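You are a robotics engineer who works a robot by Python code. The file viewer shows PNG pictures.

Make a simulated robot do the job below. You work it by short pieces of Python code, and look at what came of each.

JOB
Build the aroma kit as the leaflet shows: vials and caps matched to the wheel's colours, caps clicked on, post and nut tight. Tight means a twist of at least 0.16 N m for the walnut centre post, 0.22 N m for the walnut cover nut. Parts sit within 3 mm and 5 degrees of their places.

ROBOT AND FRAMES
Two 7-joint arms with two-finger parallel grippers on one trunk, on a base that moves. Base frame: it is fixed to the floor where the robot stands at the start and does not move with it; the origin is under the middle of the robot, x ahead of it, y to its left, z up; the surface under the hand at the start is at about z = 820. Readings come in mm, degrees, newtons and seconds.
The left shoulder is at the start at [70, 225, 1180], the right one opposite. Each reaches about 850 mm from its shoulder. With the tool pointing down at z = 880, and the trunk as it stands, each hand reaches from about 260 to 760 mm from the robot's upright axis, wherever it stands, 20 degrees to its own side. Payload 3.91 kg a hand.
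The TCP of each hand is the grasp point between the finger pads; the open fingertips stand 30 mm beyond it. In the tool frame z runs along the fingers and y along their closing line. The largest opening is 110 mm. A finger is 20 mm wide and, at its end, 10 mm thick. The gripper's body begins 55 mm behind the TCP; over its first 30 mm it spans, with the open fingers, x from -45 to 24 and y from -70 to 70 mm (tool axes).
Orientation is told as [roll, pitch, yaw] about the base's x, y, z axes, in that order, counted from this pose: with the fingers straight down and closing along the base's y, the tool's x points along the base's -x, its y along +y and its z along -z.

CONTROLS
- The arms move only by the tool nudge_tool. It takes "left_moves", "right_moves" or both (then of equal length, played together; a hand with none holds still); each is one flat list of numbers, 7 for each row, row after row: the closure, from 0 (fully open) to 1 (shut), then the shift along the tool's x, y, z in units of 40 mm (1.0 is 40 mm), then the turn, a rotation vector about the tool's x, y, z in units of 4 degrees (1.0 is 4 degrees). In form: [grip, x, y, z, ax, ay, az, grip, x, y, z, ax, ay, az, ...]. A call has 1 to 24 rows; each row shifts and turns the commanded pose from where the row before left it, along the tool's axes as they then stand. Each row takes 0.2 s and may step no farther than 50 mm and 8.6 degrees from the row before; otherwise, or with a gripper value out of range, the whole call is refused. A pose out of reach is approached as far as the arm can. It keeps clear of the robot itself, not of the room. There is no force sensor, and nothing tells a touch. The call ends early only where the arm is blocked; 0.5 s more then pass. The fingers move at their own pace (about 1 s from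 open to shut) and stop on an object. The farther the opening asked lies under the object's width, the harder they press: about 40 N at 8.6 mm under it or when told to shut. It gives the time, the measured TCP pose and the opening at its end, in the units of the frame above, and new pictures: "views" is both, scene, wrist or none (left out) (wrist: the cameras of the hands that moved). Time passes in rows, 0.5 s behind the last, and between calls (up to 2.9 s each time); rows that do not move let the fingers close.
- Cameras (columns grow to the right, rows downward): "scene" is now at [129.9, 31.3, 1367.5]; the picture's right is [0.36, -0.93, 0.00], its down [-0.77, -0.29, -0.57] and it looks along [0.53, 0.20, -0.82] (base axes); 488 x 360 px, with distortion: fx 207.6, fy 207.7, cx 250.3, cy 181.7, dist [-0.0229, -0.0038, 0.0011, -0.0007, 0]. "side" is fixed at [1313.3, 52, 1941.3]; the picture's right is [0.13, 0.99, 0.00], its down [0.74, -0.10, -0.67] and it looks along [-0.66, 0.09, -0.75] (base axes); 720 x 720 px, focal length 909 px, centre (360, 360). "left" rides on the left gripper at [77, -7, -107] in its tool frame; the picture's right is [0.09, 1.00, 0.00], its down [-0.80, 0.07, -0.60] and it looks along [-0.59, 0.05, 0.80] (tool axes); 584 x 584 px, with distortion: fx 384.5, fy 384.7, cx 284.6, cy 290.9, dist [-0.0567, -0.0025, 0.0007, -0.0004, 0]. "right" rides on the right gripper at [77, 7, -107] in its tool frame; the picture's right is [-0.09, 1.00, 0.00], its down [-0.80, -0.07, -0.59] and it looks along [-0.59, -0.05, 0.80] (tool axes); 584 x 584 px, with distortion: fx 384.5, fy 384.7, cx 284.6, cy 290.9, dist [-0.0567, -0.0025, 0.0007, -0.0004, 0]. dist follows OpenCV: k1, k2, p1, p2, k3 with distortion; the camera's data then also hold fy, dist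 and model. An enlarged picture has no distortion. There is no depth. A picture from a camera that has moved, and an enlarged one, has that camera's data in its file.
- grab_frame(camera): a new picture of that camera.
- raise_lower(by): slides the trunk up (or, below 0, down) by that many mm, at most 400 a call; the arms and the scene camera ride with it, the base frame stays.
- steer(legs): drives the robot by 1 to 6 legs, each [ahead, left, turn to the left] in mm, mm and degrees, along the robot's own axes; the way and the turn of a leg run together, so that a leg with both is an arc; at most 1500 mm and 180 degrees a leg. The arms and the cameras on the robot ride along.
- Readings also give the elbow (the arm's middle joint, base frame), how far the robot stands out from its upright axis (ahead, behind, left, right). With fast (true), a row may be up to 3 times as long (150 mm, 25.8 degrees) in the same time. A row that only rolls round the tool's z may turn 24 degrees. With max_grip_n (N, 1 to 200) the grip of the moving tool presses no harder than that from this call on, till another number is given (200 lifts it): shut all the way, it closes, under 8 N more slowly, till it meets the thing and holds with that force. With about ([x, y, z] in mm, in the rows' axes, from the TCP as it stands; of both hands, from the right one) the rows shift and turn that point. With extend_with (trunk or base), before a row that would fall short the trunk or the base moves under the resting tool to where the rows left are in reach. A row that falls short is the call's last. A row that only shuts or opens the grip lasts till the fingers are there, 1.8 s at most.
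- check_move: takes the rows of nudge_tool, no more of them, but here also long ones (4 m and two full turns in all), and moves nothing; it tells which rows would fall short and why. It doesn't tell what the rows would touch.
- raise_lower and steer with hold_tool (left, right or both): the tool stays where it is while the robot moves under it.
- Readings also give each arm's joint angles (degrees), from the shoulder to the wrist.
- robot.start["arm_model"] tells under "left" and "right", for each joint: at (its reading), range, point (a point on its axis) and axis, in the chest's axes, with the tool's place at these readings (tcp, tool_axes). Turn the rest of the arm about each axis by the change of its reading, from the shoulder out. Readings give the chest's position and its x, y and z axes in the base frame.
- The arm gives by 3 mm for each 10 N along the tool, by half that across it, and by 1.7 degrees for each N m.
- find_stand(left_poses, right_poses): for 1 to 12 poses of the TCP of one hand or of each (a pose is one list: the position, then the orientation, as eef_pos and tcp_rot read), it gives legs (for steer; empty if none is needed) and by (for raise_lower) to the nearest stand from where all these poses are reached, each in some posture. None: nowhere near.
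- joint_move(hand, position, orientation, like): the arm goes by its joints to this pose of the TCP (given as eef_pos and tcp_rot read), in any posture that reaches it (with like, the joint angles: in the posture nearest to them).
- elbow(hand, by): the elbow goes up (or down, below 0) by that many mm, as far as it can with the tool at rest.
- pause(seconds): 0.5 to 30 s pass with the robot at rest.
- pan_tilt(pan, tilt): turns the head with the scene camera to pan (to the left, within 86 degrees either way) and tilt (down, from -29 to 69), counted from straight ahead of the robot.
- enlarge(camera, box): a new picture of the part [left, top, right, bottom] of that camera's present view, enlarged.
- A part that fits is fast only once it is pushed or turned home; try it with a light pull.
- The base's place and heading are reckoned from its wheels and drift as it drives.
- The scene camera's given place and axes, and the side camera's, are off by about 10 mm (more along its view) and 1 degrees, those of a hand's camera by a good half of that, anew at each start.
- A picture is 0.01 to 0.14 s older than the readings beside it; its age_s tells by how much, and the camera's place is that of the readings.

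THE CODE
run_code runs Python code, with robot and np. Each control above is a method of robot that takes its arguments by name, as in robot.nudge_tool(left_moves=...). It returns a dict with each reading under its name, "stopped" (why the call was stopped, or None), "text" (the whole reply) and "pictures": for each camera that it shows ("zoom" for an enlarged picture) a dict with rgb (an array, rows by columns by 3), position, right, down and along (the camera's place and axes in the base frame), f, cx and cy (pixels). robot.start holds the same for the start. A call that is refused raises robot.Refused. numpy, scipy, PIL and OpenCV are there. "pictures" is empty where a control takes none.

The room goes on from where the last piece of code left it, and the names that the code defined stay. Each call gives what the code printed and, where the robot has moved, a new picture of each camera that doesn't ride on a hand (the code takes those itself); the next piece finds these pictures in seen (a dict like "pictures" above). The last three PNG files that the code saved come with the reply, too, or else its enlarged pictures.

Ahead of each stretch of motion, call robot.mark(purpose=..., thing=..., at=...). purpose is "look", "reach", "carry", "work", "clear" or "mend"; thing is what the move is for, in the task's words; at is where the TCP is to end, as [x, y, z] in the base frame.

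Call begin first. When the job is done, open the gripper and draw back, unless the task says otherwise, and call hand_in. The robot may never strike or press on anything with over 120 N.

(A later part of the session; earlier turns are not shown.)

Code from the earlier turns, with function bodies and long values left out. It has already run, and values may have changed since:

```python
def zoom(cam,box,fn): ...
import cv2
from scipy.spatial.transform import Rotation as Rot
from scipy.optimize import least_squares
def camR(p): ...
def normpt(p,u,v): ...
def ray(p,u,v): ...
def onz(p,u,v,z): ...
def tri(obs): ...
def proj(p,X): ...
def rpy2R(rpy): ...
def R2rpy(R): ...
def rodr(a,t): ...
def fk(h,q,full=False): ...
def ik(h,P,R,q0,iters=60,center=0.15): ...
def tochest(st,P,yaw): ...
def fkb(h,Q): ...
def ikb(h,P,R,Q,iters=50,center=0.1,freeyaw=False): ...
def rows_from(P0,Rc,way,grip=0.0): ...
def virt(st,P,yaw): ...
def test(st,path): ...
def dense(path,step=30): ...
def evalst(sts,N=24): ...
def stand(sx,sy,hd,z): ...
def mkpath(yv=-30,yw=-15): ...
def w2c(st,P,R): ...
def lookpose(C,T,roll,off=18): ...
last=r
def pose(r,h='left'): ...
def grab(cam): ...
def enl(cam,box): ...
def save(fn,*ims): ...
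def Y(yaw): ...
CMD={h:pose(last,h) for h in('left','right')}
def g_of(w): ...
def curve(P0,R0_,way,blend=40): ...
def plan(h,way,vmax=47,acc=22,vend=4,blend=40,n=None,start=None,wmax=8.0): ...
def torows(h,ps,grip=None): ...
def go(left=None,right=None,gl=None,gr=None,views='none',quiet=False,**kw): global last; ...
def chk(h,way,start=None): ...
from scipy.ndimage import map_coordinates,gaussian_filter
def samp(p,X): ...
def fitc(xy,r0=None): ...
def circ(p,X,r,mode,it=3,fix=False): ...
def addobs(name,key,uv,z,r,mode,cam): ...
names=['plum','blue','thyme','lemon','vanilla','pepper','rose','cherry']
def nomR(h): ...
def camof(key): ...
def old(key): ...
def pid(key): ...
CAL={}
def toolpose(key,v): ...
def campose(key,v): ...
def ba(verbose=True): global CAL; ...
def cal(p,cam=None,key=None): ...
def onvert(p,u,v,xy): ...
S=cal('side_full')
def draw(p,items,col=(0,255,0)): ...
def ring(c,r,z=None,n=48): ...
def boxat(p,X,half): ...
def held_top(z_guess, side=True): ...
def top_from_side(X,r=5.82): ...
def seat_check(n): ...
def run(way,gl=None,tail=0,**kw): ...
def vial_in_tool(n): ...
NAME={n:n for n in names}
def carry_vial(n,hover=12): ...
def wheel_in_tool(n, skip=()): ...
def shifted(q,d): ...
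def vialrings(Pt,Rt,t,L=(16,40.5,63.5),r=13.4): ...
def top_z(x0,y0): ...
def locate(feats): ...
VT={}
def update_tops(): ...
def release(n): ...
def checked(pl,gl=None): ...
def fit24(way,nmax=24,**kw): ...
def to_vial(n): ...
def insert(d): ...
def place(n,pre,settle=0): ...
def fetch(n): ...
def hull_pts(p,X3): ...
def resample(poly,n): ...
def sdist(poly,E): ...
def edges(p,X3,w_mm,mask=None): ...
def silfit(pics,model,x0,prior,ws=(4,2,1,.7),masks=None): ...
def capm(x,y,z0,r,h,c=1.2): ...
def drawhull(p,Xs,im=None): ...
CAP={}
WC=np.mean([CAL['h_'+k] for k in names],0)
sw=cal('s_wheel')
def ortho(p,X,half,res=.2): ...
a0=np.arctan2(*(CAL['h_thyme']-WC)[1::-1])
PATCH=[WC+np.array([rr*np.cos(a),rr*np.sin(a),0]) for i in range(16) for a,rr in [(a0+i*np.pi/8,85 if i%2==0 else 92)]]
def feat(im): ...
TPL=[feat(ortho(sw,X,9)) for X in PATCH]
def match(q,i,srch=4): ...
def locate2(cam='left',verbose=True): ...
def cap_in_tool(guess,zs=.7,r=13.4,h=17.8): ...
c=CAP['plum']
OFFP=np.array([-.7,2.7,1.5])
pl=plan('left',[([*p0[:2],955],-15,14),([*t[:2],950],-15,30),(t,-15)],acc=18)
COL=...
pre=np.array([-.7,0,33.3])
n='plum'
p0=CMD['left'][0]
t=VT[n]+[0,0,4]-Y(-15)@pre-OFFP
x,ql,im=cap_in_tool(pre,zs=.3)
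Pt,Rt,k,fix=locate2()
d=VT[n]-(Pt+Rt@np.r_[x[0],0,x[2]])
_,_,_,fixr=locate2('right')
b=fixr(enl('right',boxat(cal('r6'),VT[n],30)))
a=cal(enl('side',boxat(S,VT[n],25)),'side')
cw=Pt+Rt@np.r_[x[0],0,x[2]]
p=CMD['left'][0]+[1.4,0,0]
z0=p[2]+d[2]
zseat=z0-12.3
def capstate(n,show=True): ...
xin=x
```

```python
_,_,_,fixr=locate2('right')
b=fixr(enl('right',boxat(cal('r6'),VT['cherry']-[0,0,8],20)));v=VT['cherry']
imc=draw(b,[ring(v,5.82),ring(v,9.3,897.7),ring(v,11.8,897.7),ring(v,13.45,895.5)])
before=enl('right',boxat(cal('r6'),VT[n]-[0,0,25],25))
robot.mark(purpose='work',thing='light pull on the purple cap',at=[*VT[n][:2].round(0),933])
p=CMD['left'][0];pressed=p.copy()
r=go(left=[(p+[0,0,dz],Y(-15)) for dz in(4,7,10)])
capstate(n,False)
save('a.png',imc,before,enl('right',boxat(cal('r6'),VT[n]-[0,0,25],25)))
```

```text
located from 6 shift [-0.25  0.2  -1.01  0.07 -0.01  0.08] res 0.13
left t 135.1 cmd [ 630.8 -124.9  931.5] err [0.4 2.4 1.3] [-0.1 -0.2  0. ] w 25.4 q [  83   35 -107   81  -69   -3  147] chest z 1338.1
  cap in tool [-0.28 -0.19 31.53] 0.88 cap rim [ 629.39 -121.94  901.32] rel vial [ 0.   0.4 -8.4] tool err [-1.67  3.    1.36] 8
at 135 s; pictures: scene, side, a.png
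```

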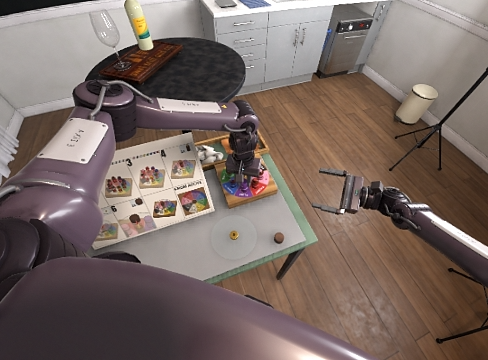

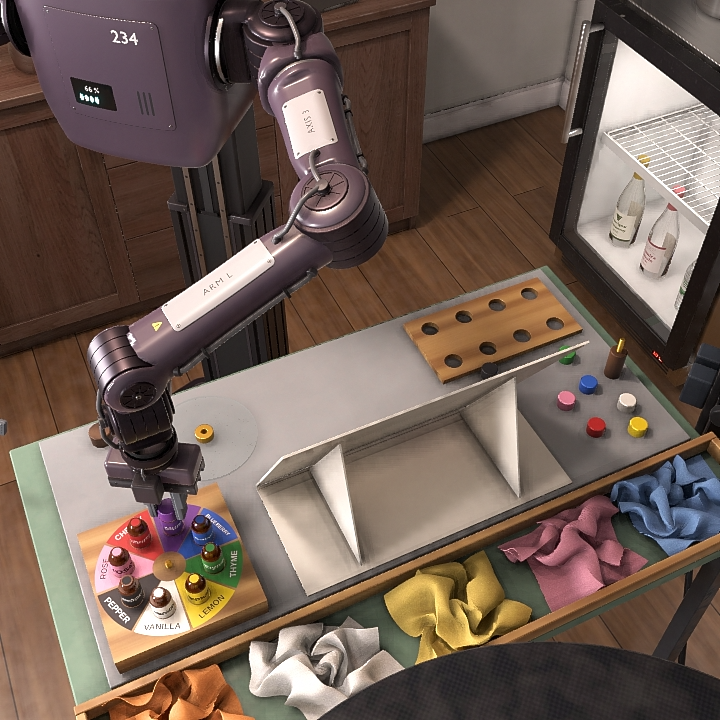

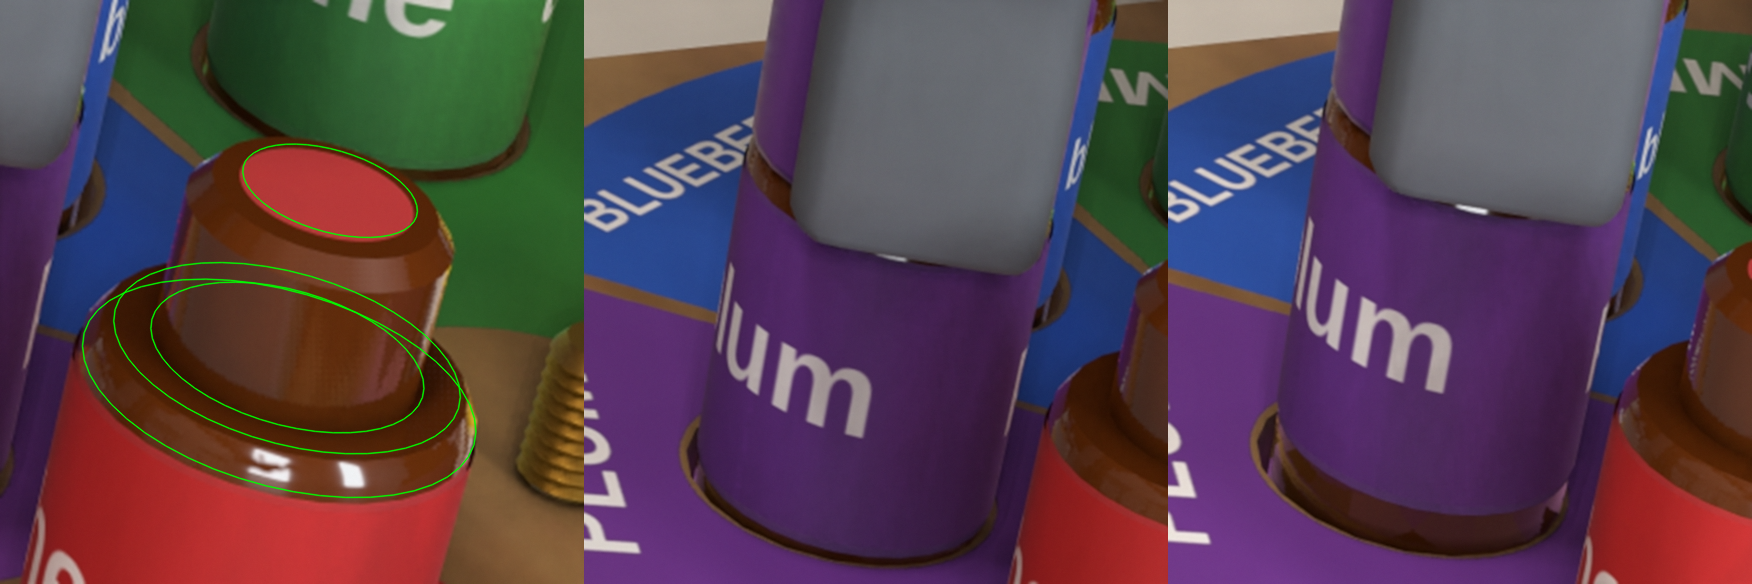

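```python
p=CMD['left'][0]
r=go(left=[(p+[0,0,dz],Y(-15)) for dz in(-2.5,-5)])
capstate(n,False)
LF=np.array([[559.4,-5.5,832],[441.5,394.4,832],[572.8,440.6,1090],[692.7,38,1090]])
uu,vv=np.meshgrid(np.linspace(0,1,60),np.linspace(0,1,45))
LFP=((1-vv)[...,None]*((1-uu)[...,None]*LF[0]+uu[...,None]*LF[1])+vv[...,None]*((1-uu)[...,None]*LF[3]+uu[...,None]*LF[2])).reshape(-1,3)
PSTP=np.array([[421,576,z] for z in np.arange(835,913,4)])
BOX=[((-10,10),(-36,36),(-55,30)),((-24,24),(-66,66),(-100,-55)),((-45,-24),(-20,20),(-95,-55)),((24,100),(-32,20),(-135,-85))]
def clear(pl,pts=None):
    pts=LFP if pts is None else pts;out=[];q=np.array(last['left_joint angles'],float);cp=np.array([77.7,-73.9,1340]);Rz=rodr([0,0,1],np.radians(-25.6))
    for P,R in pl:
        T=(pts-P)@R;dd=[]
        for b in BOX:
            lo=np.array([x[0] for x in b]);hi=np.array([x[1] for x in b]);dd.append(np.linalg.norm(np.maximum(0,np.maximum(lo-T,T-hi)),axis=1).min())
        q,err,mg=ik('left',Rz.T@(P-cp),Rz.T@R,q,iters=16,center=.1);J=fk('left',q,True)[2]@Rz.T+cp
        ch=np.vstack([np.linspace(P-115*R[:,2],J[5],4),np.linspace(J[5],J[4],4),np.linspace(J[4],J[3],8)])
        dd.append(np.linalg.norm(pts[:,None]-ch[None],axis=2).min()-52);out.append(dd)
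    return np.array(out).min(0).round(0)
YAWC={'pepper':17.3,'thyme':-15,'blue':-15,'vanilla':-15,'lemon':-15,'rose':-70,'cherry':-70}
OFFC=np.array([0.3,2.6,0])
def via_caps(n,z):
    yw=YAWC[n]
    if n=='pepper': return [([430,250,z],5,70)]
    if n=='thyme': return [([410,380,z],-15,70)]
    if n in('rose','cherry'): return [([412,455,z],-62,45)]
    return [([412,470,z],-15,60)]
def path_to_cap(n,p0):
    c=np.r_[CAP[n][:2],865.3]-OFFC;yw=YAWC[n]
    return [([*p0[:2],975],-15,20),([548,-75,972],-15,70),([480,130,965],-15,80)]+via_caps(n,958)+[([*c[:2],950],yw,28),(c,yw)]
def path_from_cap(n,p0,t):
    return [([*p0[:2],960],YAWC[n],35)]+via_caps(n,962)+[([480,130,968],-15,80),([548,-75,972],-15,70),([*t[:2],970],-15,16),(t,-15)]
for k in YAWC:
    w=path_to_cap(k,CMD['left'][0]);pl=fit24(w);t=VT[k]+[0,0,37]
    w2=path_from_cap(k,pl[-1][0],t);pl2=fit24(w2,start=pl[-1])
    print(k,len(pl),len(pl2),'leaflet',clear(pl+pl2),'post',clear(pl+pl2,PSTP)[:4],chk('left',w+w2))
```

```text
left t 135.7 cmd [ 630.8 -124.9  926.5] err [-0.8  3.8  3. ] [-0.1 -0.2  0. ] w 25.4 q [  83   35 -107   80  -68   -3  147] chest z 1338.3
  cap in tool [-0.25 -0.2  31.46] 0.88 cap rim [ 629.42 -121.95  898.2 ] rel vial [  0.1   0.4 -11.5] tool err [-1.6   2.98  3.18] 8
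pepper 17 19 leaflet [ 38.  62.  44. 119.  61.] post [165. 132. 168. 199.] every row is in reach
thyme 20 20 leaflet [47. 27. 71. 63. 51.] post [42. 14. 57. 83.] every row is in reach
blue 20 20 leaflet [37. 34. 57. 85. 62.] post [28. 16. 67. 46.] every row is in reach
vanilla 21 23 leaflet [ 39.  55.  57. 115.  76.] post [37. 45. 93. 39.] every row is in reach
lemon 22 23 leaflet [37. 41. 56. 73. 43.] post [ 50.  90. 131.  42.] every row is in reach
rose 20 21 leaflet [31. 39. 25. 94. 21.] post [ 98.  85. 132.  40.] every row is in reach
cherry 21 21 leaflet [ 30.  41.  32. 102.  15.] post [ 95.  77. 137.  61.] every row is in reach
at 136 s; pictures: scene, side, 405_zoom.png, 406_zoom.png, 407_zoom.png
```

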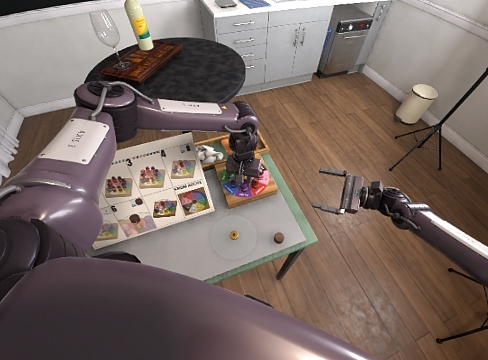

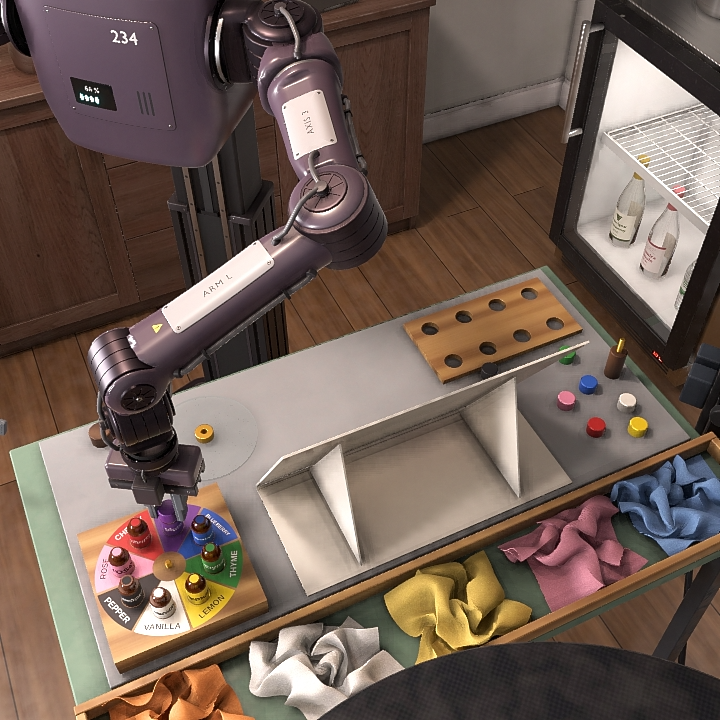

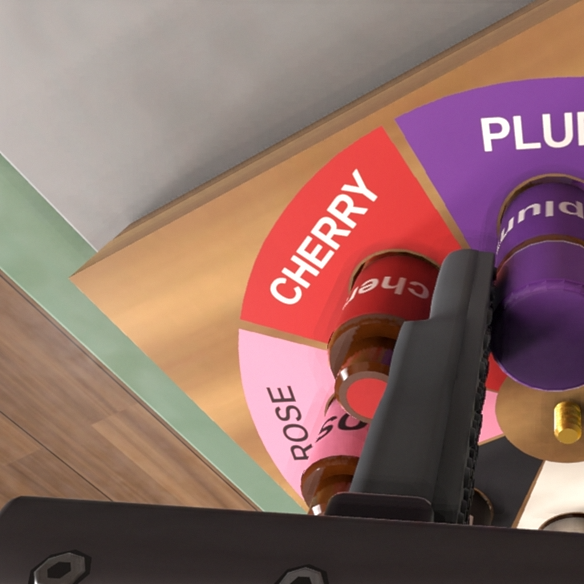

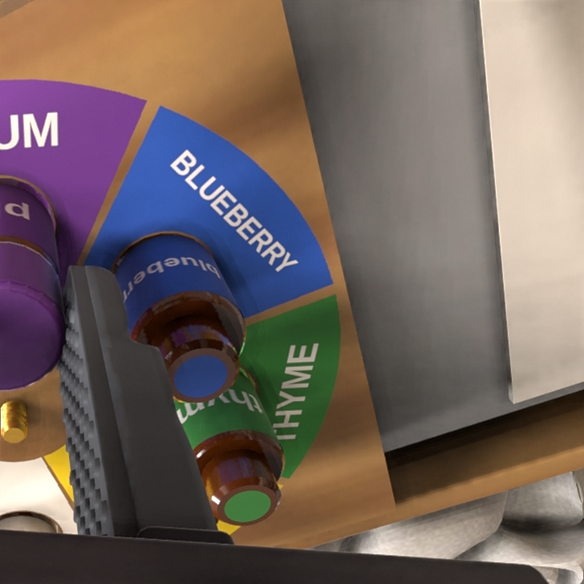

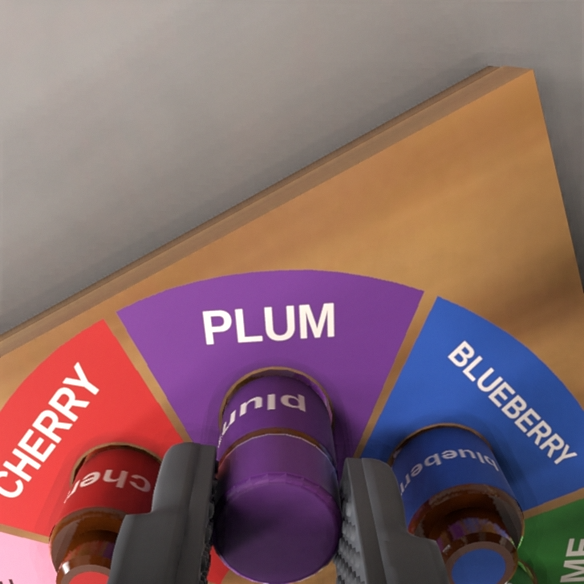

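```python
CAPPED=[]
def release_cap(n):
    robot.mark(purpose='clear',thing='the %s cap'%COL[n],at=[*VT[n][:2].round(0),975])
    go(left=[CMD['left']],gl=g_of(32),quiet=True);CAPPED.append(n)
def update_tops():
    for k in names:
        if k in CAPPED: continue
        zz,m=top_from_side(np.r_[CAL['h_'+k][:2],909.7])
        if m and m[2]>.8: VT[k]=m[0]
    print({k:(VT[k]-CAL['h_'+k])[:2].round(1) for k in VT if k not in CAPPED})
def fetch_cap(n):
    robot.mark(purpose='reach',thing='the %s cap'%COL[n],at=[*CAP[n][:2].round(0),865])
    pl=fit24(path_to_cap(n,CMD['left'][0]));r=checked(pl,[g_of(32 if i<3 else 40) for i in range(len(pl))])
    update_tops();x,ql,im=cap_in_tool([0,0,33.3]);print('  cap in tool',x,ql)
    assert ql>.5 and np.abs(x[:2]).max()<4
    if abs(x[1])>1.5 or abs(x[0])>2.5 or abs(x[2]-33.3)>2.3:
        P,R=CMD['left'];go(left=[(P+R@(x-[0,0,33.3]),R)],gl=g_of(34));x,ql,im=cap_in_tool([0,0,33.3]);print('  now',x,ql)
    return x,im
def carry_cap(n,pre):
    global xin
    robot.mark(purpose='carry',thing='the %s cap'%COL[n],at=[*VT[n][:2].round(0),931])
    r=go(left=[CMD['left']],gl=1.0,max_grip_n=40,quiet=True);print('  width',r['left_width'])
    xin,ql,im=cap_in_tool([pre[0],0,pre[2]],zs=.5);print('  held',xin,ql)
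    t=VT[n]+[0,0,5]-Y(-15)@np.r_[xin[0],0,xin[2]]-np.array([-1.3,2.5,1.8])
    checked(fit24(path_from_cap(n,CMD['left'][0],t)))
    x,ql,im=cap_in_tool(xin,zs=.3);print('  held',x,ql);assert np.abs(x-xin).max()<1.5;xin=x
    Pt,Rt,k,fix=locate2();cw=Pt+Rt@np.r_[x[0]-.3,0,x[2]];d=VT[n]-cw;print('  cap to vial top',d,Pt-CMD['left'][0])
    assert k>=3 and np.linalg.norm(d[:2])<4
    return d,cw,im
def press_cap(n,d,over=7):
    p=CMD['left'][0]+np.r_[d[:2],0];z0=p[2]+d[2];zseat=z0-11.6
    robot.mark(purpose='work',thing='press the %s cap onto the %s vial'%(COL[n],NAME[n]),at=[*VT[n][:2].round(0),930])
    go(left=[(np.r_[p[:2],z],Y(-15)) for z in(z0+2.5,z0-.5,z0-4,z0-8,zseat,zseat-over/2,zseat-over)])
    x,ql,im=cap_in_tool(xin,zs=.5);Pt,Rt,k,fix=locate2(verbose=False);cw=Pt+Rt@np.r_[x[0],0,x[2]];e=Pt-CMD['left'][0]
    print('  pressed: cap in tool',x,ql,'rim rel vial top',(cw-VT[n]).round(1),'err',e)
    A=enl('left',[235,160,335,260])['rgb'];rb=enl('right',boxat(cal('r6'),VT[n]-[0,0,20],30))['rgb']
    if not(cw[2]<899.3): save('a.png',im,rb);raise RuntimeError('cap not down')
    robot.mark(purpose='work',thing='light pull on the %s cap'%COL[n],at=[*VT[n][:2].round(0),934])
    p=CMD['left'][0];up=over+4.2
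    go(left=[(p+[0,0,up*f],Y(-15)) for f in(.4,.75,1)],quiet=True)
    Pt2,Rt2,k,fix=locate2(verbose=False);B=enl('left',[235,160,335,260])['rgb'];rb2=enl('right',boxat(cal('r6'),VT[n]-[0,0,20],30))['rgb']
    m=cv2.matchTemplate(feat(B.astype(float))[80:400,170:410],feat(A.astype(float))[150:290,200:380],cv2.TM_CCOEFF_NORMED);ij=np.unravel_index(m.argmax(),m.shape)
    print('  pulled up',round(Pt2[2]-Pt[2],1),'label shift px',ij[0]-70,ij[1]-30,round(m.max(),2))
    out=np.hstack([cv2.resize(i,(400,400),interpolation=cv2.INTER_AREA) for i in(A,B,rb,rb2)])
    if not(Pt2[2]-Pt[2]>2 and abs(ij[0]-70)<5): save('a.png',out);raise RuntimeError('check the pull')
    p=CMD['left'][0];dn=Pt2[2]-Pt[2]+1.8
    go(left=[(p-[0,0,dn*f],Y(-15)) for f in(.55,1)],quiet=True)
    return out
release_cap('plum')
pre,im0=fetch_cap('thyme');sd=enl('side',[440,150,680,390])
d,cw,im1=carry_cap('thyme',pre)
_,_,_,fixr=locate2('right');n='thyme'
b=fixr(enl('right',boxat(cal('r6'),VT[n],30)));a=cal(enl('side',boxat(S,VT[n],25)),'side')
save('a.png',im0,sd['rgb'][::2,::2]);save('b.png',im1,draw(b,[ring(cw,13.4),ring(VT[n],9.3,902)]),draw(a,[ring(cw,13.4),ring(VT[n],9.3,902)])[100:684])
```

```text
left t 141.5 cmd [379.7 508.3 865.3] err [1.  2.1 0.9] [-0.1 -0.3 -0.1] w 40.5 q [  89  124 -136   80  -44    8   59] chest z 1341.5
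{'blue': array([-0.3,  0.5]), 'vanilla': array([ 0.7, -0.5]), 'pepper': array([-0.1,  0.5]), 'lemon': array([ 0.6, -0.2]), 'rose': array([ 0.7, -0.3]), 'thyme': array([-0.3, -0.7]), 'cherry': array([0.5, 0.6])}
  cap in tool [ 0.37 -0.14 33.57] 1.0
  width 25.3
  held [-0.05  0.09 33.87] 0.97
left t 147.5 cmd [695.7 -71.4 946.8] err [0.1 2.3 1.2] [-0.1 -0.3 -0.1] w 25.3 q [  86   39 -108   72  -69    3  135] chest z 1335.9
  held [ 0.95 -0.19 32.31] 0.88
Traceback (most recent call last):
  File "code43", line 51, in <module>
    d,cw,im1=carry_cap('thyme',pre)
             ~~~~~~~~~^^^^^^^^^^^^^
  File "code43", line 26, in carry_cap
    x,ql,im=cap_in_tool(xin,zs=.3);print('  held',x,ql);assert np.abs(x-xin).max()<1.5;xin=x
                                                               ^^^^^^^^^^^^^^^^^^^^^^^
AssertionError
at 148 s; pictures: scene, side, 427_zoom.png, 429_zoom.png, 432_zoom.png
```

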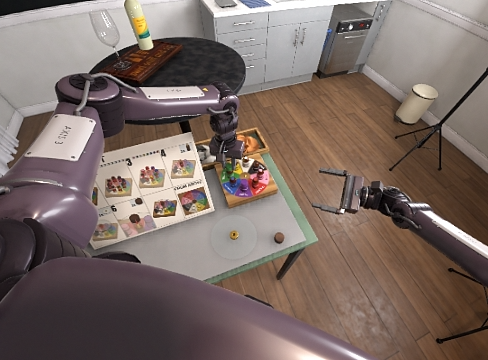

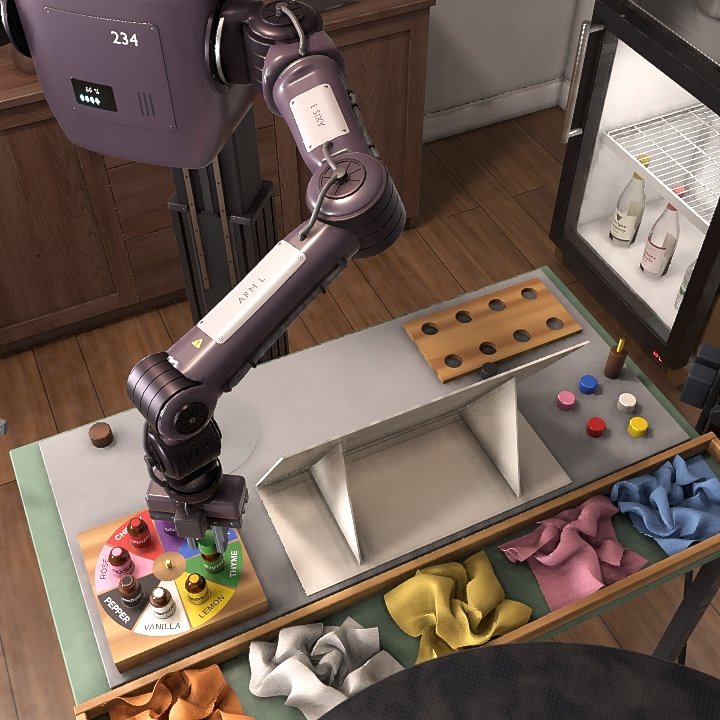

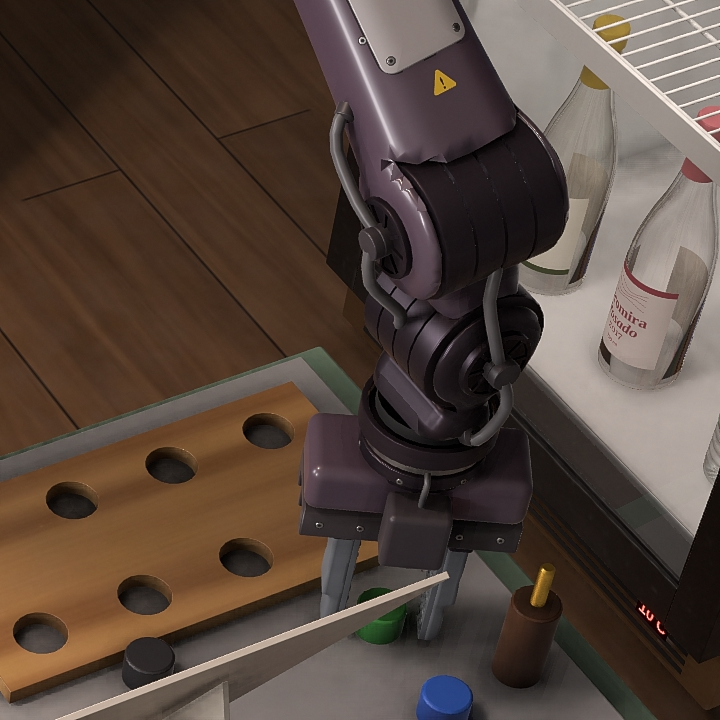

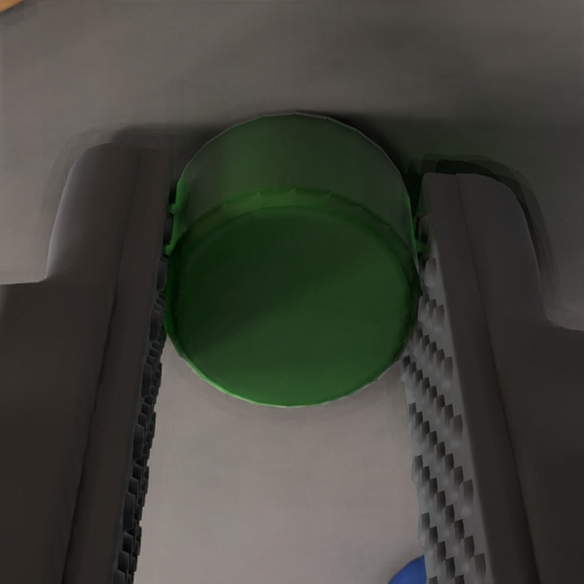

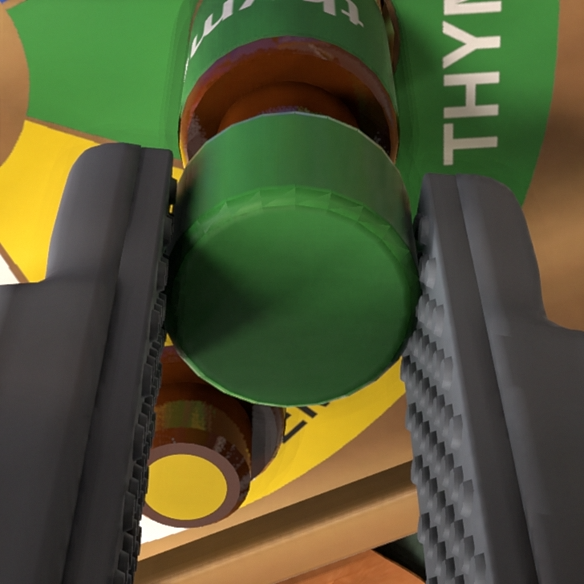

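```python
n='thyme';xin=np.array([.3,0,33.4])
Pt,Rt,k,fix=locate2();cw=Pt+Rt@xin;d=VT[n]-cw;print(d,Pt-CMD['left'][0])
_,_,_,fixr=locate2('right')
b=fixr(enl('right',boxat(cal('r6'),VT[n]+[0,0,5],25)));a=cal(enl('side',boxat(S,VT[n],25)),'side')
save('b.png',draw(b,[ring(cw,13.4),ring(VT[n],9.3,902)]),draw(a,[ring(cw,13.4),ring(VT[n],9.3,902)])[100:684])
```

```text
located from 3 shift [-1.02  1.01 -0.07  0.01  0.01 -0.04] res 0.1
[-0.15 -0.27 -4.78] [-0.9   2.76  1.1 ]
  located from 6 shift [ 1.19  0.03 -0.94  0.02 -0.03  0.05] res 0.16
at 148 s; pictures: b.png
```

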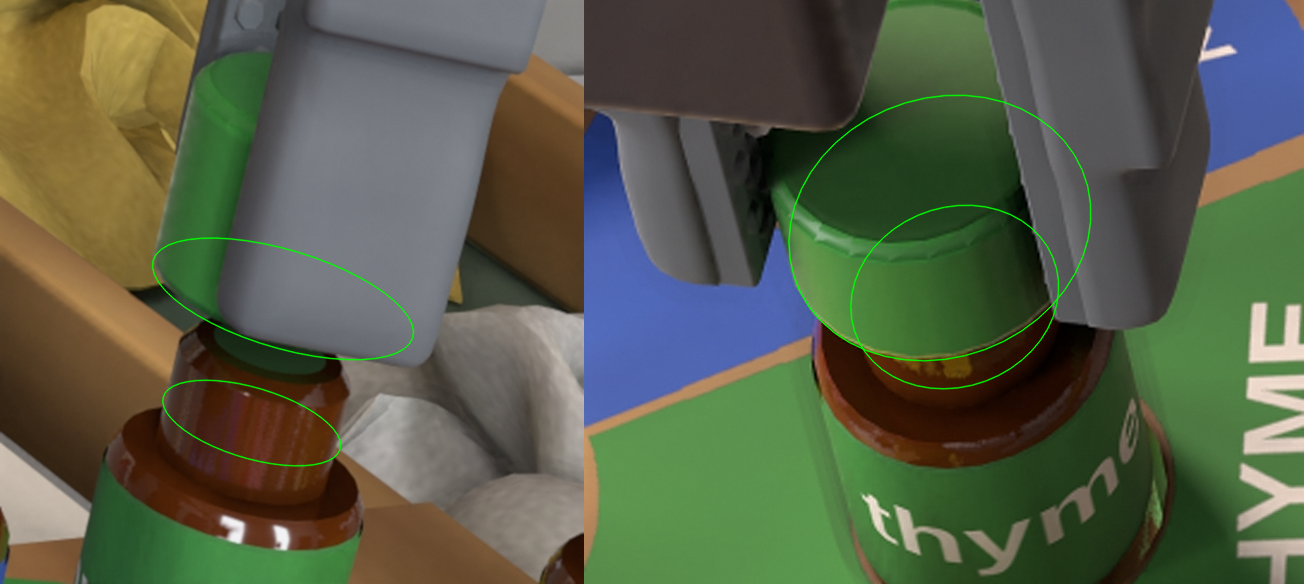

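```python
def slip():
    x,ql,im=cap_in_tool(xin,zs=.003);return (x[0]-xin[0])*1.6,im
def carry_cap(n,pre):
    global xin
    robot.mark(purpose='carry',thing='the %s cap'%COL[n],at=[*VT[n][:2].round(0),931])
    r=go(left=[CMD['left']],gl=1.0,max_grip_n=40,quiet=True);print('  width',r['left_width'])
    xin,ql,im=cap_in_tool([pre[0],0,pre[2]-.3],zs=.05);xin[1]=0;print('  held',xin,ql)
    t=VT[n]+[0,0,5]-Y(-15)@xin-np.array([-1.2,2.6,1.5])
    checked(fit24(path_from_cap(n,CMD['left'][0],t)))
    s,im=slip();print('  slip',round(s,2));assert abs(s)<1.2
    Pt,Rt,k,fix=locate2();cw=Pt+Rt@xin;d=VT[n]-cw;print('  cap to vial top',d,Pt-CMD['left'][0])
    assert k>=3 and np.linalg.norm(d[:2])<4
    return d,cw,im
def press_cap(n,d,over=7):
    p=CMD['left'][0]+np.r_[d[:2],0];z0=p[2]+d[2];zseat=z0-12
    robot.mark(purpose='work',thing='press the %s cap onto the %s vial'%(COL[n],NAME[n]),at=[*VT[n][:2].round(0),930])
    go(left=[(np.r_[p[:2],z],Y(-15)) for z in(z0+2.5,z0-.5,z0-4,z0-8,zseat,zseat-over/2,zseat-over)])
    s,im=slip();Pt,Rt,k,fix=locate2(verbose=False);cw=Pt+Rt@(xin+[0,0,s]);e=Pt-CMD['left'][0]
    print('  pressed: slip',round(s,2),'rim rel vial top',(cw-VT[n]).round(1),'err',e)
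    A=enl('left',[235,160,335,260])['rgb'];rb=enl('right',boxat(cal('r6'),VT[n]-[0,0,20],30))['rgb']
    if not(cw[2]<899.3): save('a.png',im,rb);raise RuntimeError('cap not down')
    robot.mark(purpose='work',thing='light pull on the %s cap'%COL[n],at=[*VT[n][:2].round(0),934])
    p=CMD['left'][0];up=over+4.2
    go(left=[(p+[0,0,up*f],Y(-15)) for f in(.4,.75,1)],quiet=True)
    Pt2,Rt2,k,fix=locate2(verbose=False);B=enl('left',[235,160,335,260])['rgb'];rb2=enl('right',boxat(cal('r6'),VT[n]-[0,0,20],30))['rgb']
    m=cv2.matchTemplate(feat(B.astype(float))[80:400,170:410],feat(A.astype(float))[150:290,200:380],cv2.TM_CCOEFF_NORMED);ij=np.unravel_index(m.argmax(),m.shape)
    print('  pulled up',round(Pt2[2]-Pt[2],1),'label shift px',ij[0]-70,ij[1]-30,round(m.max(),2))
    out=np.hstack([cv2.resize(i,(400,400),interpolation=cv2.INTER_AREA) for i in(A,B,rb,rb2)])
    if not(Pt2[2]-Pt[2]>2 and abs(ij[0]-70)<5): save('a.png',out);raise RuntimeError('check the pull')
    p=CMD['left'][0];dn=Pt2[2]-Pt[2]+1.8
    go(left=[(p-[0,0,dn*f],Y(-15)) for f in(.55,1)],quiet=True)
    return out
save('a.png',press_cap('thyme',d))
```

```text
left t 149.2 cmd [695.6 -71.6 923. ] err [-1.5  1.7  7.5] [-0.  -0.5  0. ] w 25.3 q [  84   38 -108   70  -67    3  134] chest z 1337.4
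  pressed: slip 0.09 rim rel vial top [ -0.3  -0.1 -12.4] err [-1.35  2.55  7.75]
  pulled up 4.8 label shift px 0 0 0.97
at 151 s; pictures: scene, side, a.png
```

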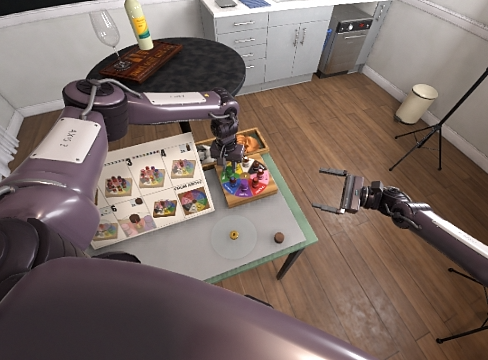

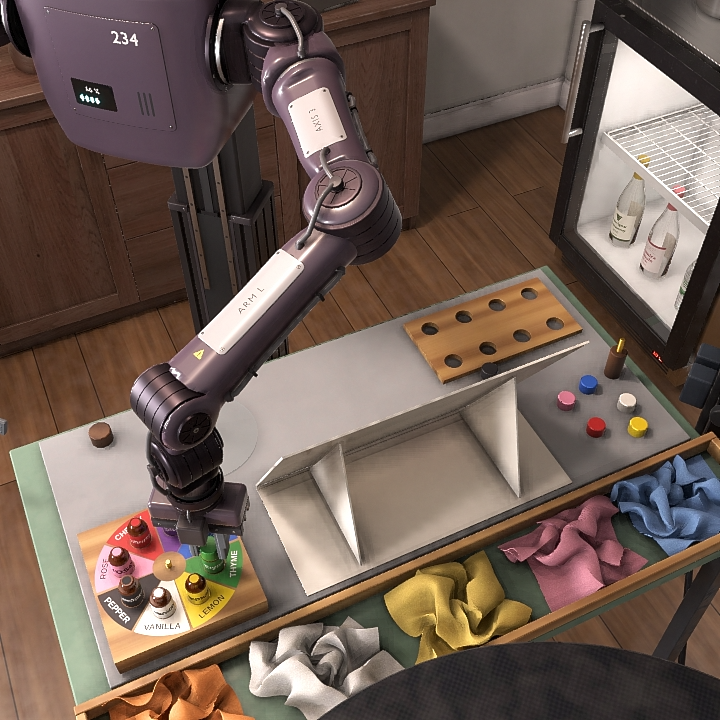

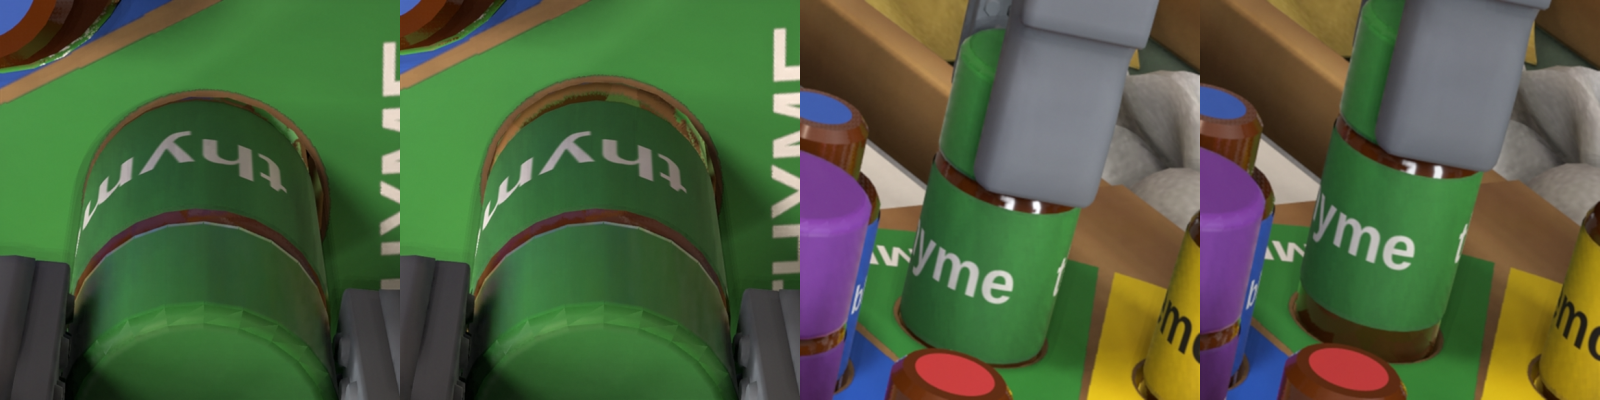

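```python
release_cap('thyme')
pre,im0=fetch_cap('lemon');sd=enl('side',[440,150,720,450]);qL=last['left_joint angles'];print(last['left_elbow'],last['chest position'])
d,cw,im1=carry_cap('lemon',pre)
o=press_cap('lemon',d)
save('a.png',o);save('b.png',sd)
```

```text
left t 157.7 cmd [538.1 572.9 865.3] err [0.8 4.  0. ] [-0.  -0.1 -0.1] w 40.3 q [  57   84 -140   43   -9   44   98] chest z 1337.0
{'blue': array([-0.3,  0.5]), 'vanilla': array([ 0.7, -0.5]), 'pepper': array([-0.2,  0.5]), 'lemon': array([ 0.6, -0.2]), 'rose': array([ 0.7, -0.3]), 'cherry': array([0.5, 0.6])}
  cap in tool [ 0.22 -0.67 33.51] 1.01
[385.3, 355.7, 1303.8] [77.9, -72.3, 1337.0]
  width 25.5
  held [-0.19  0.   33.61] 0.89
left t 164.2 cmd [736.9 -92.7 946.8] err [-1.3  2.3  2.5] [ 0.1 -0.1 -0.1] w 25.5 q [  86   29 -111   55  -69   10  129] chest z 1336.7
  slip 0.33
  located from 4 shift [ 0.01 -0.32  0.25  0.01  0.   -0.01] res 0.09
  cap to vial top [ 0.64  0.32 -6.1 ] [-1.87  2.31  2.6 ]
left t 165.8 cmd [737.6 -92.4 921.7] err [-1.8  1.6  9. ] [-0.  -0.1  0. ] w 25.5 q [  84   27 -111   51  -67   10  128] chest z 1336.6
  pressed: slip 0.29 rim rel vial top [ -0.2  -0.5 -11.9] err [-2.11  1.76 10.04]
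  pulled up 2.9 label shift px 0 0 0.96
at 167 s; pictures: scene, side, a.png, b.png
```

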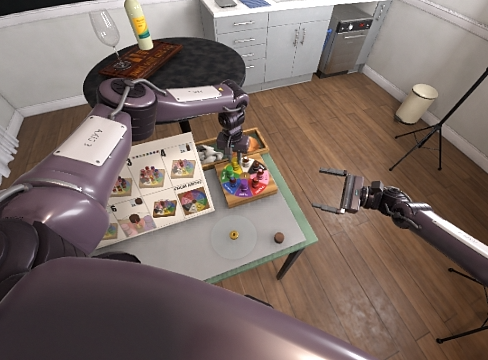

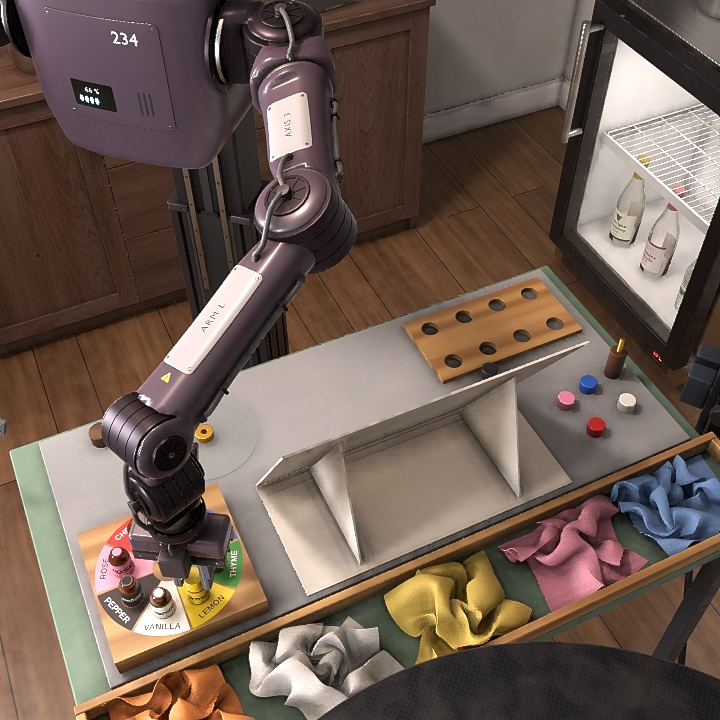

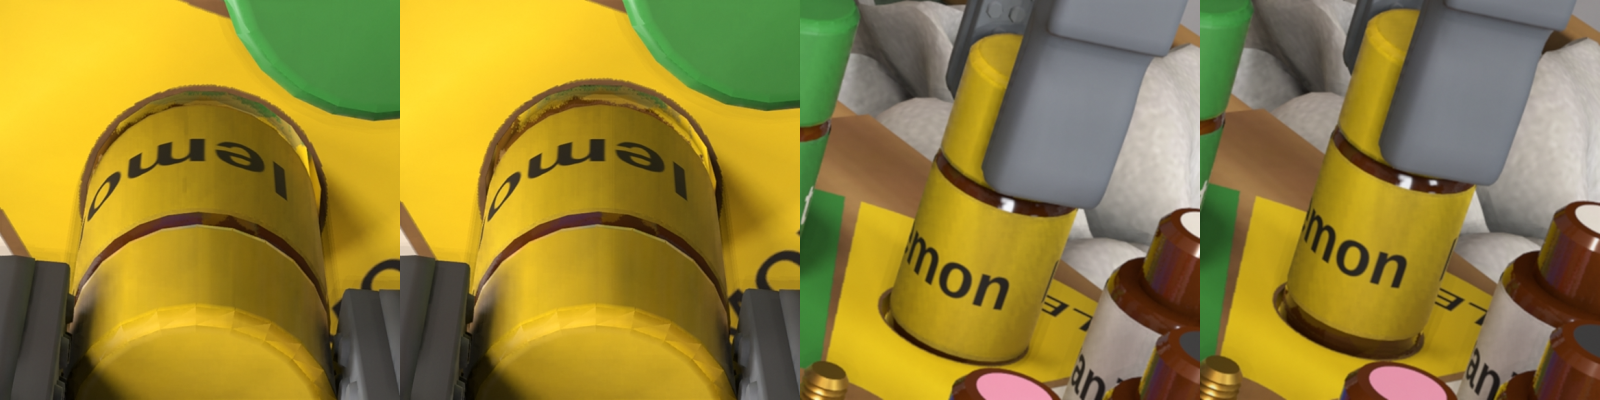

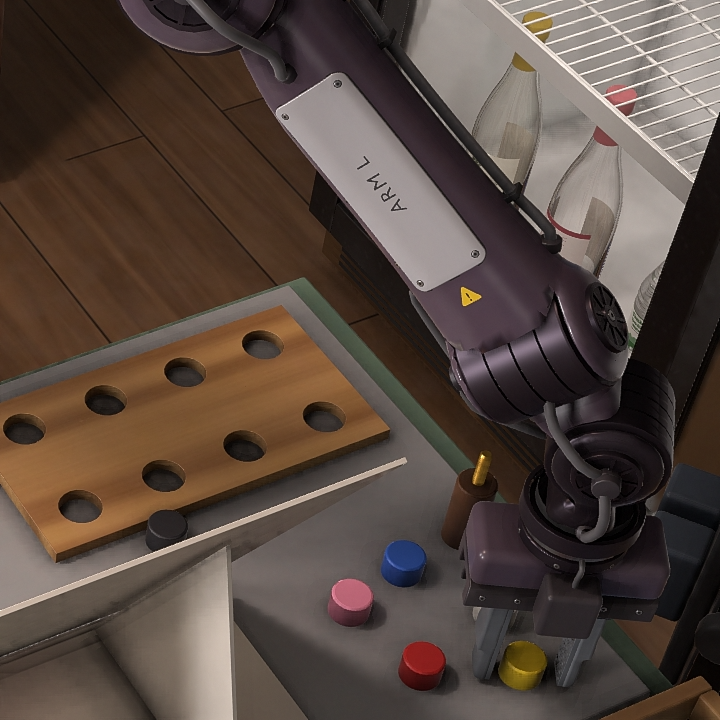

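```python
release_cap('lemon')
pre,im0=fetch_cap('blue');qB=last['left_joint angles']
d,cw,im1=carry_cap('blue',pre)
o=press_cap('blue',d)
release_cap('blue')
pre,im0=fetch_cap('vanilla');qV=last['left_joint angles']
d,cw,im1=carry_cap('vanilla',pre)
o2=press_cap('vanilla',d)
save('a.png',np.vstack([o,o2]))
```

```text
left t 173.8 cmd [445.7 523.9 865.3] err [-1.3  2.8 -0.8] [-0.1 -0.2 -0.1] w 40.2 q [  91  113 -138   69  -45   15   63] chest z 1335.7
{'blue': array([-0.3,  0.5]), 'vanilla': array([ 0.7, -0.5]), 'pepper': array([-0.1,  0.5]), 'rose': array([ 0.7, -0.3]), 'cherry': array([0.5, 0.5])}
  cap in tool [-1.82 -0.49 33.83] 1.01
  width 26.0
  held [-1.6   0.   32.89] 0.98
left t 179.8 cmd [650.2 -83.  946.1] err [0.3 2.2 1.9] [-0.1 -0.2 -0.1] w 26.0 q [  85   41 -107   82  -69   -1  142] chest z 1339.6
  slip 0.01
  located from 9 shift [-0.3  -0.83 -0.07 -0.1   0.05 -0.01] res 0.17
  cap to vial top [-0.5   0.56 -4.81] [-0.71  2.13  1.31]
left t 181.4 cmd [649.7 -82.5 922.3] err [-0.3  1.   8.3] [-0.3 -0.6  0.1] w 26.0 q [  84   40 -109   81  -66   -1  142] chest z 1338.7
  pressed: slip 0.12 rim rel vial top [ -0.2  -0.2 -12.2] err [-1.04  1.95  8.22]
  pulled up 4.6 label shift px 0 -1 0.77
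left t 189.1 cmd [490.4 572.  865.3] err [0.8 2.8 0.2] [-0.1 -0.3  0. ] w 40.0 q [  70   93 -146   53  -16   37   88] chest z 1336.9
{'vanilla': array([ 0.7, -0.5]), 'pepper': array([-0.1,  0.5]), 'rose': array([ 0.7, -0.3]), 'cherry': array([0.5, 0.6])}
  cap in tool [ 0.85 -0.75 32.5 ] 1.02
  width 25.1
  held [ 0.99  0.   31.31] 0.89
left t 195.9 cmd [ 751.3 -137.2  944.5] err [-0.8  2.7  1.7] [-0.1 -0.3  0. ] w 25.1 q [  85   16 -116   39  -68   18  128] chest z 1337.4
  slip 0.37
  located from 2 shift [ 0.35  0.44  1.27  0.01 -0.01 -0.04] res 0.02
  cap to vial top [-0.45 -0.05 -5.63] [-0.82  2.66  2.13]
Traceback (most recent call last):
  File "code47", line 7, in <module>
    d,cw,im1=carry_cap('vanilla',pre)
             ~~~~~~~~~^^^^^^^^^^^^^^^
  File "code45", line 12, in carry_cap
    assert k>=3 and np.linalg.norm(d[:2])<4
           ^^^^^^^^^^^^^^^^^^^^^^^^^^^^^^^^
AssertionError
at 196 s; pictures: scene, side, 563_zoom.png, 564_zoom.png, 565_zoom.png
```

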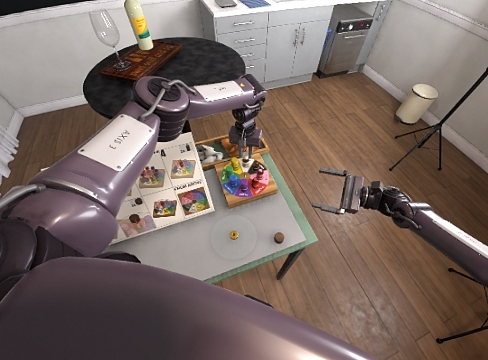

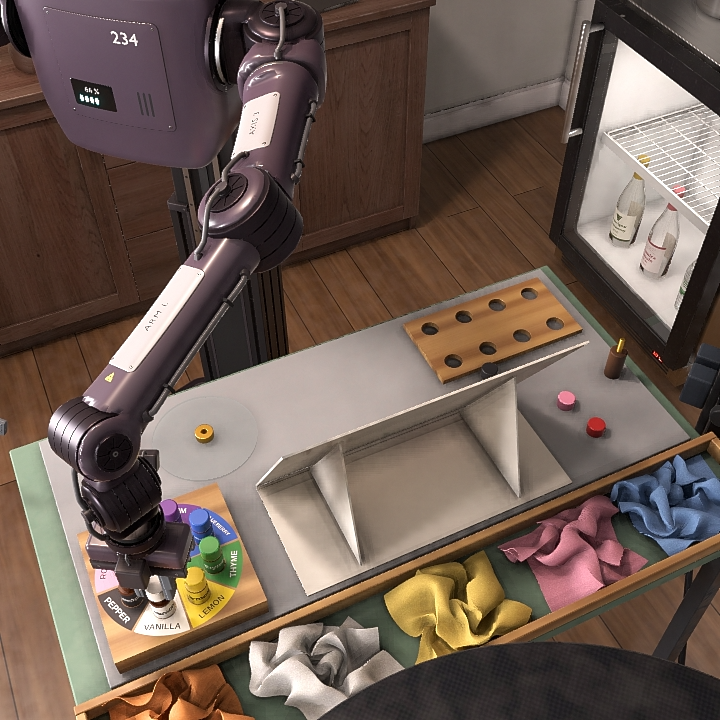

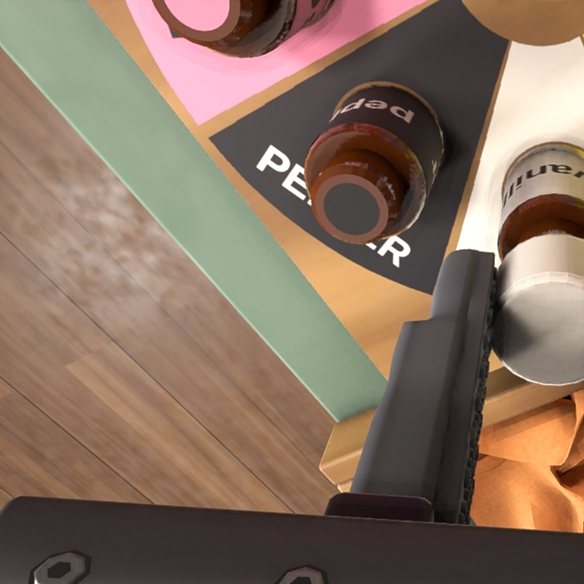

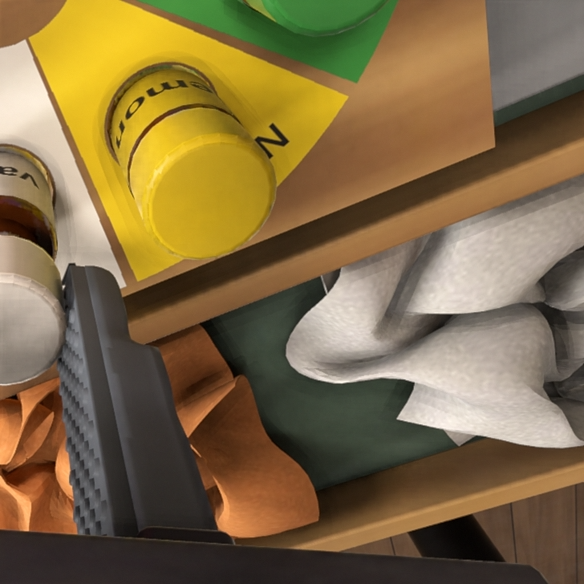

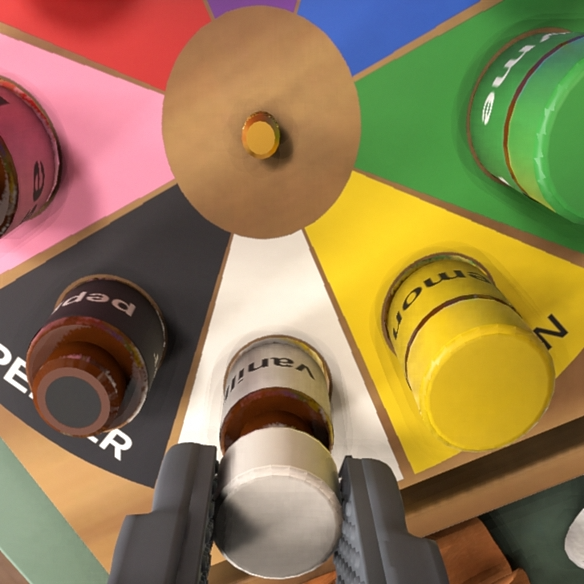

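```python
PATCH=PATCH[:16]+[WC+26*np.array([np.cos(a),np.sin(a),0]) for a in a0+np.pi/8+np.arange(8)*np.pi/4]
TPL=[feat(ortho(sw,X,9)) for X in PATCH]
def locate2(cam='left',verbose=True):
    full=cal(grab(cam),cam);Pt,Rt=toolpose(cam[0]+'X',CAL);rays=[]
    uv=proj(full,np.array(PATCH));tiles=[[0,0,300,300],[284,0,584,300],[0,100,300,400],[284,100,584,400],[142,0,442,300]] if cam=='left' else [[170,80,420,330]]
    got={}
    for T in tiles:
        ids=[i for i in range(len(PATCH)) if i not in got and T[0]+15<uv[i,0]<T[2]-15 and T[1]+15<uv[i,1]<min(T[3]-15,355)]
        if not ids: continue
        q=cal(enl(cam,T),cam)
        for i in ids:
            m=match(q,i)
            if m: got[i]=m;d=PATCH[i]+m[0]-q['position'];rays.append((PATCH[i],q['position'],d/np.linalg.norm(d)))
    Cc=full['position']
    def res(t):
        dR=Rot.from_rotvec(np.radians(t[3:])).as_matrix()
        return np.concatenate([np.cross(X-C-t[:3],dR@d)/.12 for X,C,d in rays]+[t/[2,2,1,.1,.1,.1]])
    s=least_squares(res,np.zeros(6),loss='soft_l1');dR=Rot.from_rotvec(np.radians(s.x[3:])).as_matrix()
    if verbose: print('  located from',len(rays),'shift',s.x,'res',round(np.abs(s.fun[:-6]).max()*.12,2) if rays else None)
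    def fix(p):
        q=cal(p,cam);R=dR@camR(q);q.update(position=q['position']+s.x[:3],right=R[:,0],down=R[:,1],along=R[:,2]);return q
    return Cc+s.x[:3]+dR@(Pt-Cc),dR@Rt,len(rays),fix
Pt,Rt,k,fix=locate2();d=VT['vanilla']-(Pt+Rt@xin);print(d);assert k>=3 and np.linalg.norm(d[:2])<2
o2=press_cap('vanilla',d)
save('a.png',np.vstack([o,o2]))
cp=np.array([77.7,-73.9,1338]);Rz=rodr([0,0,1],np.radians(-25.6))
for nm,q0 in(('L',qL),('B',qB),('V',qV)):
  for k in('cherry','rose'):
    for tilt in(0,8):
        R=Y(-70)@rodr([0,1,0],np.radians(-tilt));P=np.r_[CAP[k][:2],835]-30*R[:,2]
        q,err,mg=ik('left',Rz.T@(P-cp),Rz.T@R,q0,iters=30,center=0);J=fk('left',q,True)[2]@Rz.T+cp
        ds_=[np.linalg.norm(LFP[:,None]-np.linspace(A,B,12)[None],axis=2).min() for A,B in((P-115*R[:,2],J[5]),(J[5],J[4]),(J[4],J[3]))]
        print(nm,k,tilt,q.round(),round(err),J[5].round(),J[4].round(),np.round(ds_))
```

```text
located from 8 shift [ 0.33  0.62  1.2  -0.02 -0.02 -0.07] res 0.11
[-0.44 -0.13 -5.57]
left t 197.5 cmd [ 750.9 -137.3  919.9] err [-1.9  2.4 11.7] [-0.  -0.4  0. ] w 25.1 q [  83   14 -117   34  -66   19  127] chest z 1337.7
  pressed: slip 0.38 rim rel vial top [ -0.7  -0.2 -10.9] err [-1.64  2.57 10.51]
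  pulled up 3.0 label shift px 0 0 0.97
L cherry 0 [  79.   94. -140.   60.  -34.   26.   26.] 0 [ 530.  512. 1055.] [ 526.  479. 1122.] [82. 67. 69.]
L cherry 8 [  71.   92. -141.   56.  -19.   39.   33.] 0 [ 519.  541. 1053.] [ 505.  503. 1116.] [109.  95.  95.]
L rose 0 [  73.  105. -129.   77.  -35.   15.   23.] 0 [ 473.  482. 1055.] [ 472.  463. 1127.] [ 75.  91. 110.]
L rose 8 [  68.  104. -131.   73.  -25.   28.   26.] 0 [ 463.  511. 1053.] [ 456.  485. 1123.] [ 94. 116. 129.]
B cherry 0 [  83.   94. -143.   60.  -34.   26.   25.] 0 [ 530.  512. 1055.] [ 526.  479. 1122.] [82. 67. 69.]
B cherry 8 [  78.   92. -147.   56.  -20.   39.   32.] 0 [ 519.  541. 1053.] [ 506.  503. 1116.] [109.  95.  95.]
B rose 0 [  77.  106. -131.   76.  -37.   15.   22.] 0 [ 473.  482. 1055.] [ 472.  464. 1128.] [ 75.  91. 109.]
B rose 8 [  79.  106. -136.   71.  -33.   26.   20.] 0 [ 463.  511. 1053.] [ 459.  488. 1124.] [ 94. 116. 127.]
V cherry 0 [  69.   93. -131.   60.  -32.   27.   27.] 0 [ 530.  512. 1055.] [ 525.  479. 1122.] [82. 67. 69.]
V cherry 8 [  66.   92. -136.   56.  -19.   39.   34.] 0 [ 519.  541. 1053.] [ 505.  503. 1116.] [109.  96.  96.]
V rose 0 [  63.  104. -124.   77.  -31.   17.   27.] 0 [ 473.  482. 1055.] [ 470.  461. 1127.] [ 75.  91. 110.]
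V rose 8 [  62.  103. -128.   73.  -22.   29.   28.] 0 [ 463.  511. 1053.] [ 454.  485. 1122.] [ 94. 116. 130.]
at 199 s; pictures: scene, side, a.png
```

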